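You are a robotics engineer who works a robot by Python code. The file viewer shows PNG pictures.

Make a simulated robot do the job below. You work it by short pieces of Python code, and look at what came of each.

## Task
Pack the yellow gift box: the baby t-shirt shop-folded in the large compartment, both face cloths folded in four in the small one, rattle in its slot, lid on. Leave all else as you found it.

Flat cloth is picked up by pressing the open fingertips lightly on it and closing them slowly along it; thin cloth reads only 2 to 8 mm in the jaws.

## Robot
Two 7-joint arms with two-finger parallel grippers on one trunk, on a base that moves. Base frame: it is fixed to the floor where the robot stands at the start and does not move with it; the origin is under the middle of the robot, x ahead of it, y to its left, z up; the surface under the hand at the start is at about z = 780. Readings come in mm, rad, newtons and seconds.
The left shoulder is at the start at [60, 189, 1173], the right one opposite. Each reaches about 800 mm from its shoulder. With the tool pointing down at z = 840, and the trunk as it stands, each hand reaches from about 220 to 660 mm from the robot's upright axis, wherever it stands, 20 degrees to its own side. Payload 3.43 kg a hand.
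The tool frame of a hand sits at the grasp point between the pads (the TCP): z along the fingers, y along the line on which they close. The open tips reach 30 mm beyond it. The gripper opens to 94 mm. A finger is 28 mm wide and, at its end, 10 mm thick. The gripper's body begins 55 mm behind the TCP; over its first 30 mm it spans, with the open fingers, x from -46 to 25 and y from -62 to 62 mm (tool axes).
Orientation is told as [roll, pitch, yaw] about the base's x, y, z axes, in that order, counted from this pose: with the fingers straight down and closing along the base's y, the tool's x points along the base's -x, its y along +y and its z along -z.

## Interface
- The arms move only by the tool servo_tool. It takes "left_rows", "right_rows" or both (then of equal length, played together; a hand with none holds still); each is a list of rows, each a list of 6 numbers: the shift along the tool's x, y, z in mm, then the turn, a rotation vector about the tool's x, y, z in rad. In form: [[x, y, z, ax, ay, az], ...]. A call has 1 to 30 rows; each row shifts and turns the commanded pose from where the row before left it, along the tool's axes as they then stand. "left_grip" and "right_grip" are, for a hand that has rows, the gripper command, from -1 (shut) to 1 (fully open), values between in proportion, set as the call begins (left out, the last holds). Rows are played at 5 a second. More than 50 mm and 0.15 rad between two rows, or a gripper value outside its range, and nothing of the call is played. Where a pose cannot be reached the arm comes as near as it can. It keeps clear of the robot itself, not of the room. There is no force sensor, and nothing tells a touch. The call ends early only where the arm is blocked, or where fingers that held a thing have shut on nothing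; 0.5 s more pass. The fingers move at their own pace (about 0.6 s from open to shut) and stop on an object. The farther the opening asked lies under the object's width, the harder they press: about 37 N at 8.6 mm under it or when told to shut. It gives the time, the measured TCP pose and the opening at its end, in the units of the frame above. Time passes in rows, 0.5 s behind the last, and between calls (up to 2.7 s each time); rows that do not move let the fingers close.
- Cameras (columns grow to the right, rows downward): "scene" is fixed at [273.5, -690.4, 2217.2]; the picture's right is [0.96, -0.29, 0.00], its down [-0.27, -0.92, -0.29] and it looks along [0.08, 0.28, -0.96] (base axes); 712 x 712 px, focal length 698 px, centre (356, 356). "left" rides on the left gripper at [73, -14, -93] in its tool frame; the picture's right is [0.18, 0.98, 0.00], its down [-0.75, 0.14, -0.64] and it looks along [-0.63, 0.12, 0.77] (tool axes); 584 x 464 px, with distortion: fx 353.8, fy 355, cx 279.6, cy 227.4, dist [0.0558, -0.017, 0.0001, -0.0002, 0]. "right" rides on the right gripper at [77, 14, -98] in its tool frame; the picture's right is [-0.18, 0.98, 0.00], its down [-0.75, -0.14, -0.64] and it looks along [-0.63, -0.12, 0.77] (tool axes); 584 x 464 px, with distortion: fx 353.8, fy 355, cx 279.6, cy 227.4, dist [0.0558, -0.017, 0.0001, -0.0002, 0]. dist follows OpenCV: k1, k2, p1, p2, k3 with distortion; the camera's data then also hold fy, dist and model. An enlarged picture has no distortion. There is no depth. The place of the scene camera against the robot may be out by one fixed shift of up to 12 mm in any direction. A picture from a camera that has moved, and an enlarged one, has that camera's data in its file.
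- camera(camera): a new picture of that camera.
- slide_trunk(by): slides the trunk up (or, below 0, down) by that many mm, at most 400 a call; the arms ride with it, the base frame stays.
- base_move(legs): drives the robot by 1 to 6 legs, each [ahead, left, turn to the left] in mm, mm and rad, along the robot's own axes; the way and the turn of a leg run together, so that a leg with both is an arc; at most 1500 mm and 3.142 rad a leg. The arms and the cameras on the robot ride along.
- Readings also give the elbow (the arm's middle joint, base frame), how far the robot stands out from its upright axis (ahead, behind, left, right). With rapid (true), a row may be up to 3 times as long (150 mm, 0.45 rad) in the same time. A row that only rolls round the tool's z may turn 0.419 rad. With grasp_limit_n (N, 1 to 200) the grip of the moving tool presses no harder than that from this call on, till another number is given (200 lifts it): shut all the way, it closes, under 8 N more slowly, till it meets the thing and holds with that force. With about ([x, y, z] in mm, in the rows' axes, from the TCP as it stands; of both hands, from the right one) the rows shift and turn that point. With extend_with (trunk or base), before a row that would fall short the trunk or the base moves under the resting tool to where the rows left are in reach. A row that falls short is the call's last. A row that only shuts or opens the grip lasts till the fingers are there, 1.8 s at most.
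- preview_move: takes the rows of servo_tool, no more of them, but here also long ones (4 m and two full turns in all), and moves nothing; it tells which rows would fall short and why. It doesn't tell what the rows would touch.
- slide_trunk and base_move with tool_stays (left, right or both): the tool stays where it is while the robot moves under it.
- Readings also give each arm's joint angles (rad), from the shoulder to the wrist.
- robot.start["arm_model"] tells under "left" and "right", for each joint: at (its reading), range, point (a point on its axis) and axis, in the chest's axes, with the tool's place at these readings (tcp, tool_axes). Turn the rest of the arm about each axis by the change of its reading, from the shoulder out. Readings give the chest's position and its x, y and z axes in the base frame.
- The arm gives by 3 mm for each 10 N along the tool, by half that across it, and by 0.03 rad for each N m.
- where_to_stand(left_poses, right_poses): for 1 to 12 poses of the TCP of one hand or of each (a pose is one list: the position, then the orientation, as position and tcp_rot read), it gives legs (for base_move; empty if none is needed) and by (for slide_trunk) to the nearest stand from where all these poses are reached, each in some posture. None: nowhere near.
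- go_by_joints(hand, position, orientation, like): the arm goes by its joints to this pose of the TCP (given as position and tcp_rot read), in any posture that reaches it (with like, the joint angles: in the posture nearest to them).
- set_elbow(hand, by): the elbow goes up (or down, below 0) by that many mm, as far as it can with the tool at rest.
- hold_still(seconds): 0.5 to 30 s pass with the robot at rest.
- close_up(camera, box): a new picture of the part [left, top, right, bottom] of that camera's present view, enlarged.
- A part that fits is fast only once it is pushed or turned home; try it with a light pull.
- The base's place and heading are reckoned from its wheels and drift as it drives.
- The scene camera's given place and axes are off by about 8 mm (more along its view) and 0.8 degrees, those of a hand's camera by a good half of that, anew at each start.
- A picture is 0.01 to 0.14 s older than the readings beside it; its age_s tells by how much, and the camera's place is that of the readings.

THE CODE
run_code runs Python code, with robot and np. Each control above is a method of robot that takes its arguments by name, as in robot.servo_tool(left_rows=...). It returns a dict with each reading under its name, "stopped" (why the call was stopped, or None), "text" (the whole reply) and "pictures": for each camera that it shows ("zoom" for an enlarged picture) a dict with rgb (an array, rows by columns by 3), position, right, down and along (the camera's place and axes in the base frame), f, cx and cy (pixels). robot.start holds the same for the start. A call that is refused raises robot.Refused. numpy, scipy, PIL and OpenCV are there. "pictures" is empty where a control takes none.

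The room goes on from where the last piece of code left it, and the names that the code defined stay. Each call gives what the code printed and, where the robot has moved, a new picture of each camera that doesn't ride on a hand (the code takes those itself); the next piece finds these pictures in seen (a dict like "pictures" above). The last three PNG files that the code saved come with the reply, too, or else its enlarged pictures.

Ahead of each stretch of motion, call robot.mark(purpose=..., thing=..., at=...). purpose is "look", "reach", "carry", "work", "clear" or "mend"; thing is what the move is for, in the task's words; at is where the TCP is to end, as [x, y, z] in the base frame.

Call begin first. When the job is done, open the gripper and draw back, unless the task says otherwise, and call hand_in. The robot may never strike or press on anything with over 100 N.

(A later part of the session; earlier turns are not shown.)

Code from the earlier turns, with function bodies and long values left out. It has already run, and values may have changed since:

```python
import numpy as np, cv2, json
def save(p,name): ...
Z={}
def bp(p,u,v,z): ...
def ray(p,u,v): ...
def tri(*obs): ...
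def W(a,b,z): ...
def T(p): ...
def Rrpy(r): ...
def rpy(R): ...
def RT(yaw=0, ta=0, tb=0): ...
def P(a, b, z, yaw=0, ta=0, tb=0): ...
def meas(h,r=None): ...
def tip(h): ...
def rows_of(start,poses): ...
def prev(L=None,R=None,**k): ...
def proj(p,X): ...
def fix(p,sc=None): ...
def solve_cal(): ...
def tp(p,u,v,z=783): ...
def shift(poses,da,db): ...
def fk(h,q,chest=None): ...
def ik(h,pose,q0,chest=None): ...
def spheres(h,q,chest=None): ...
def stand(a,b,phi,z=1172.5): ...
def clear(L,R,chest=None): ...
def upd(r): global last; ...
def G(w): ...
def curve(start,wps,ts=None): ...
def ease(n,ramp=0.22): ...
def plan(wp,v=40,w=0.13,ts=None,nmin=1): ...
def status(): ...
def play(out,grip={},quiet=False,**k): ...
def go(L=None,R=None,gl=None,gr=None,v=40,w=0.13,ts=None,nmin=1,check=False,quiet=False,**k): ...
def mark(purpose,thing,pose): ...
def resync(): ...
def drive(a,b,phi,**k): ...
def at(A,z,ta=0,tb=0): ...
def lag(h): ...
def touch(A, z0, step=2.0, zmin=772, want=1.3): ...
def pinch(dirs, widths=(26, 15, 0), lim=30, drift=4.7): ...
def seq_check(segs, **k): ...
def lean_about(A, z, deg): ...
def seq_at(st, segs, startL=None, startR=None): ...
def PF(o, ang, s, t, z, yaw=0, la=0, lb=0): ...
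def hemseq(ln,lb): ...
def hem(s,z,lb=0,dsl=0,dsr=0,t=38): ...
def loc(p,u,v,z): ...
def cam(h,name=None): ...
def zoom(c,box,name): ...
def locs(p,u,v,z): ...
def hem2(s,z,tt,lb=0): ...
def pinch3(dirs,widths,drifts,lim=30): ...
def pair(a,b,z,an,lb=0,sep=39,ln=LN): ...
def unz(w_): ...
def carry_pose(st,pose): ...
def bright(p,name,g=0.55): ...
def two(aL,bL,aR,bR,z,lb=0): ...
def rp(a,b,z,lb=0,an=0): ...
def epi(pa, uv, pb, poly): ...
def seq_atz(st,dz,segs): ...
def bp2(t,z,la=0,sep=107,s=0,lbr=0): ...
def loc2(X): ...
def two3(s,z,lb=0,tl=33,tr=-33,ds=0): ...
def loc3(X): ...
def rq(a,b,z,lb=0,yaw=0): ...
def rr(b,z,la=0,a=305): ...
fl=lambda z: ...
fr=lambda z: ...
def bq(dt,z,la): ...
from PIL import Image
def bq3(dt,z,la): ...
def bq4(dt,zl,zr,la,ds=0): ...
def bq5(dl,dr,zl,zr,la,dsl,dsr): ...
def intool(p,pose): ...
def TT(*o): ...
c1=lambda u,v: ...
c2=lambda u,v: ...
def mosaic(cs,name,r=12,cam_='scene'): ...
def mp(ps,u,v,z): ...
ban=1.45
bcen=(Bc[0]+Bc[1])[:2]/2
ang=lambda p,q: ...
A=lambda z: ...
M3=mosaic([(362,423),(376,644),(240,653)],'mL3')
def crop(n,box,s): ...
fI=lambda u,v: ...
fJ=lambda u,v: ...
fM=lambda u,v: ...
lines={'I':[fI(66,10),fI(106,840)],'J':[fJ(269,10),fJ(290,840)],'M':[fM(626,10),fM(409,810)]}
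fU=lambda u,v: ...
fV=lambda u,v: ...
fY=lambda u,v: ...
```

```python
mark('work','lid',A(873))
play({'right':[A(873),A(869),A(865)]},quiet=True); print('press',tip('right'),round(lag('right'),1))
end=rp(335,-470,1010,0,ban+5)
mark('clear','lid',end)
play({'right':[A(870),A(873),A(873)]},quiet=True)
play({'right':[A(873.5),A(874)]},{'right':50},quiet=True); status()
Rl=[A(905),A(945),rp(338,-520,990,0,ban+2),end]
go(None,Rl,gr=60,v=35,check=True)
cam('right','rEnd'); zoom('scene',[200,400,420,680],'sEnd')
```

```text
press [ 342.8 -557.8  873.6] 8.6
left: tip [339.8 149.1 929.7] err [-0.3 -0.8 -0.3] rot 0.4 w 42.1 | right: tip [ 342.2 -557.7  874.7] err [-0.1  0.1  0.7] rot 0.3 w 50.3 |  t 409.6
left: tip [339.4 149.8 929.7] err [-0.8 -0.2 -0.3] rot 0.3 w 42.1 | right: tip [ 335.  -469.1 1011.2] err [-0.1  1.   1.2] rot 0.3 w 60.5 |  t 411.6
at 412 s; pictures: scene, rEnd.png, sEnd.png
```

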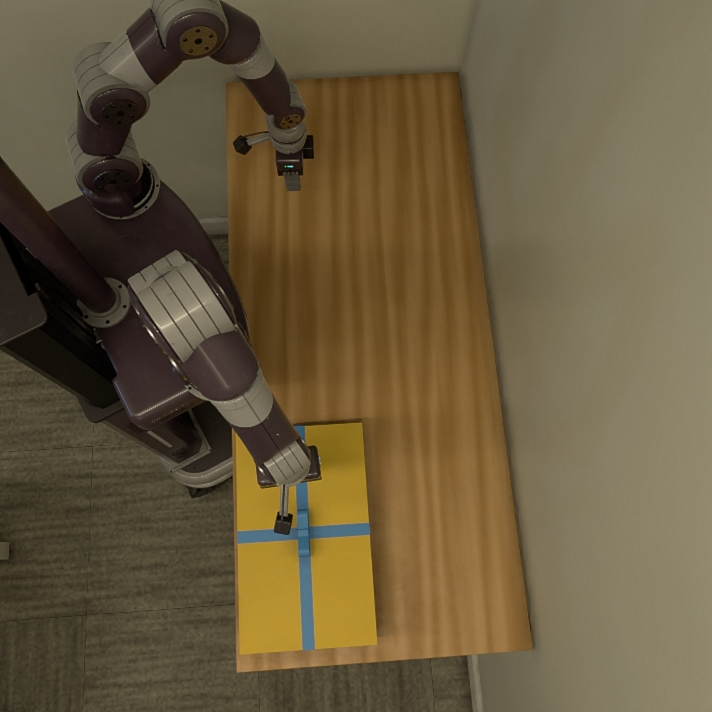

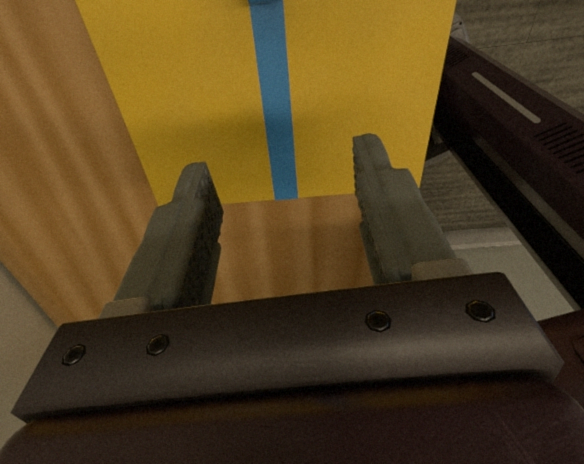

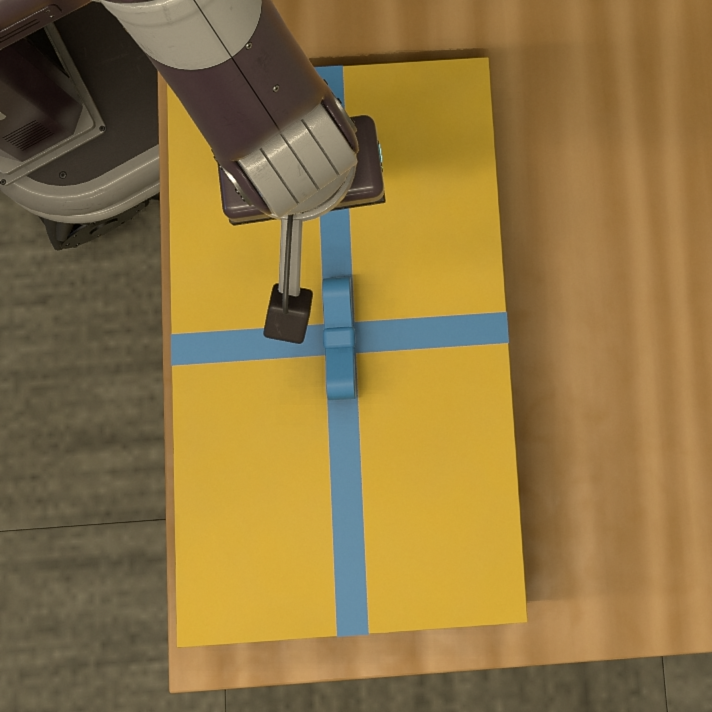

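```python
M4=mosaic([(362,423),(376,644),(240,653)],'mL4')
for i in range(3): print(np.abs(cv2.GaussianBlur(M4[i]['rgb'].astype(float),(0,0),2)-cv2.GaussianBlur(M3[i]['rgb'].astype(float),(0,0),2)).mean().round(2))
Lh=np.array([mp(M4,176.5,174,872),mp(M4,545.5,181.5,872),mp(M4,887.5,191,872)]); lc=(Lh[0]+Lh[2])[:2]/2
print(Lh.round(1),(bcen-lc).round(1),round(ang(Lh[1],Lh[0])-90,2),round(ang(Lh[2],Lh[1]),2),np.linalg.norm(Lh[1]-Lh[0]).round(1),np.linalg.norm(Lh[2]-Lh[1]).round(1))
```

```text
3.47
0.44
0.26
[[ 459.5 -363.4  872. ]
 [ 461.1 -767.4  872. ]
 [ 214.6 -768.6  872. ]] [ 0.3 -0.1] 0.23 0.28 404.0 246.4
at 412 s; pictures: mL4.png
```

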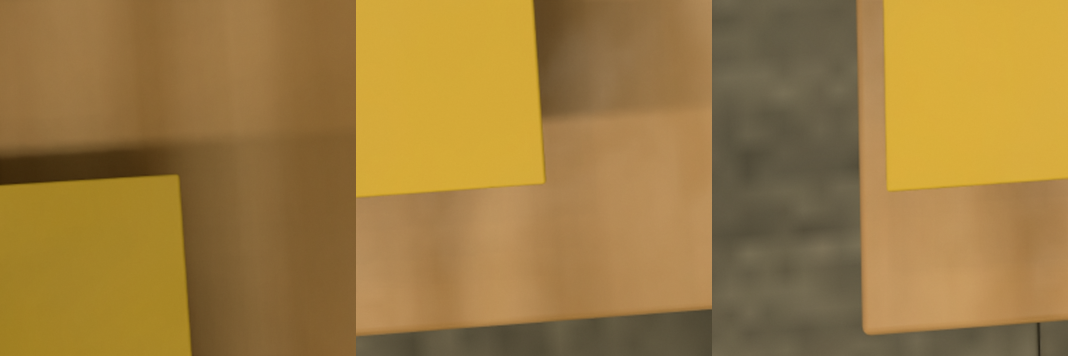

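Request:
hand_in()

```text
Handed in.
```

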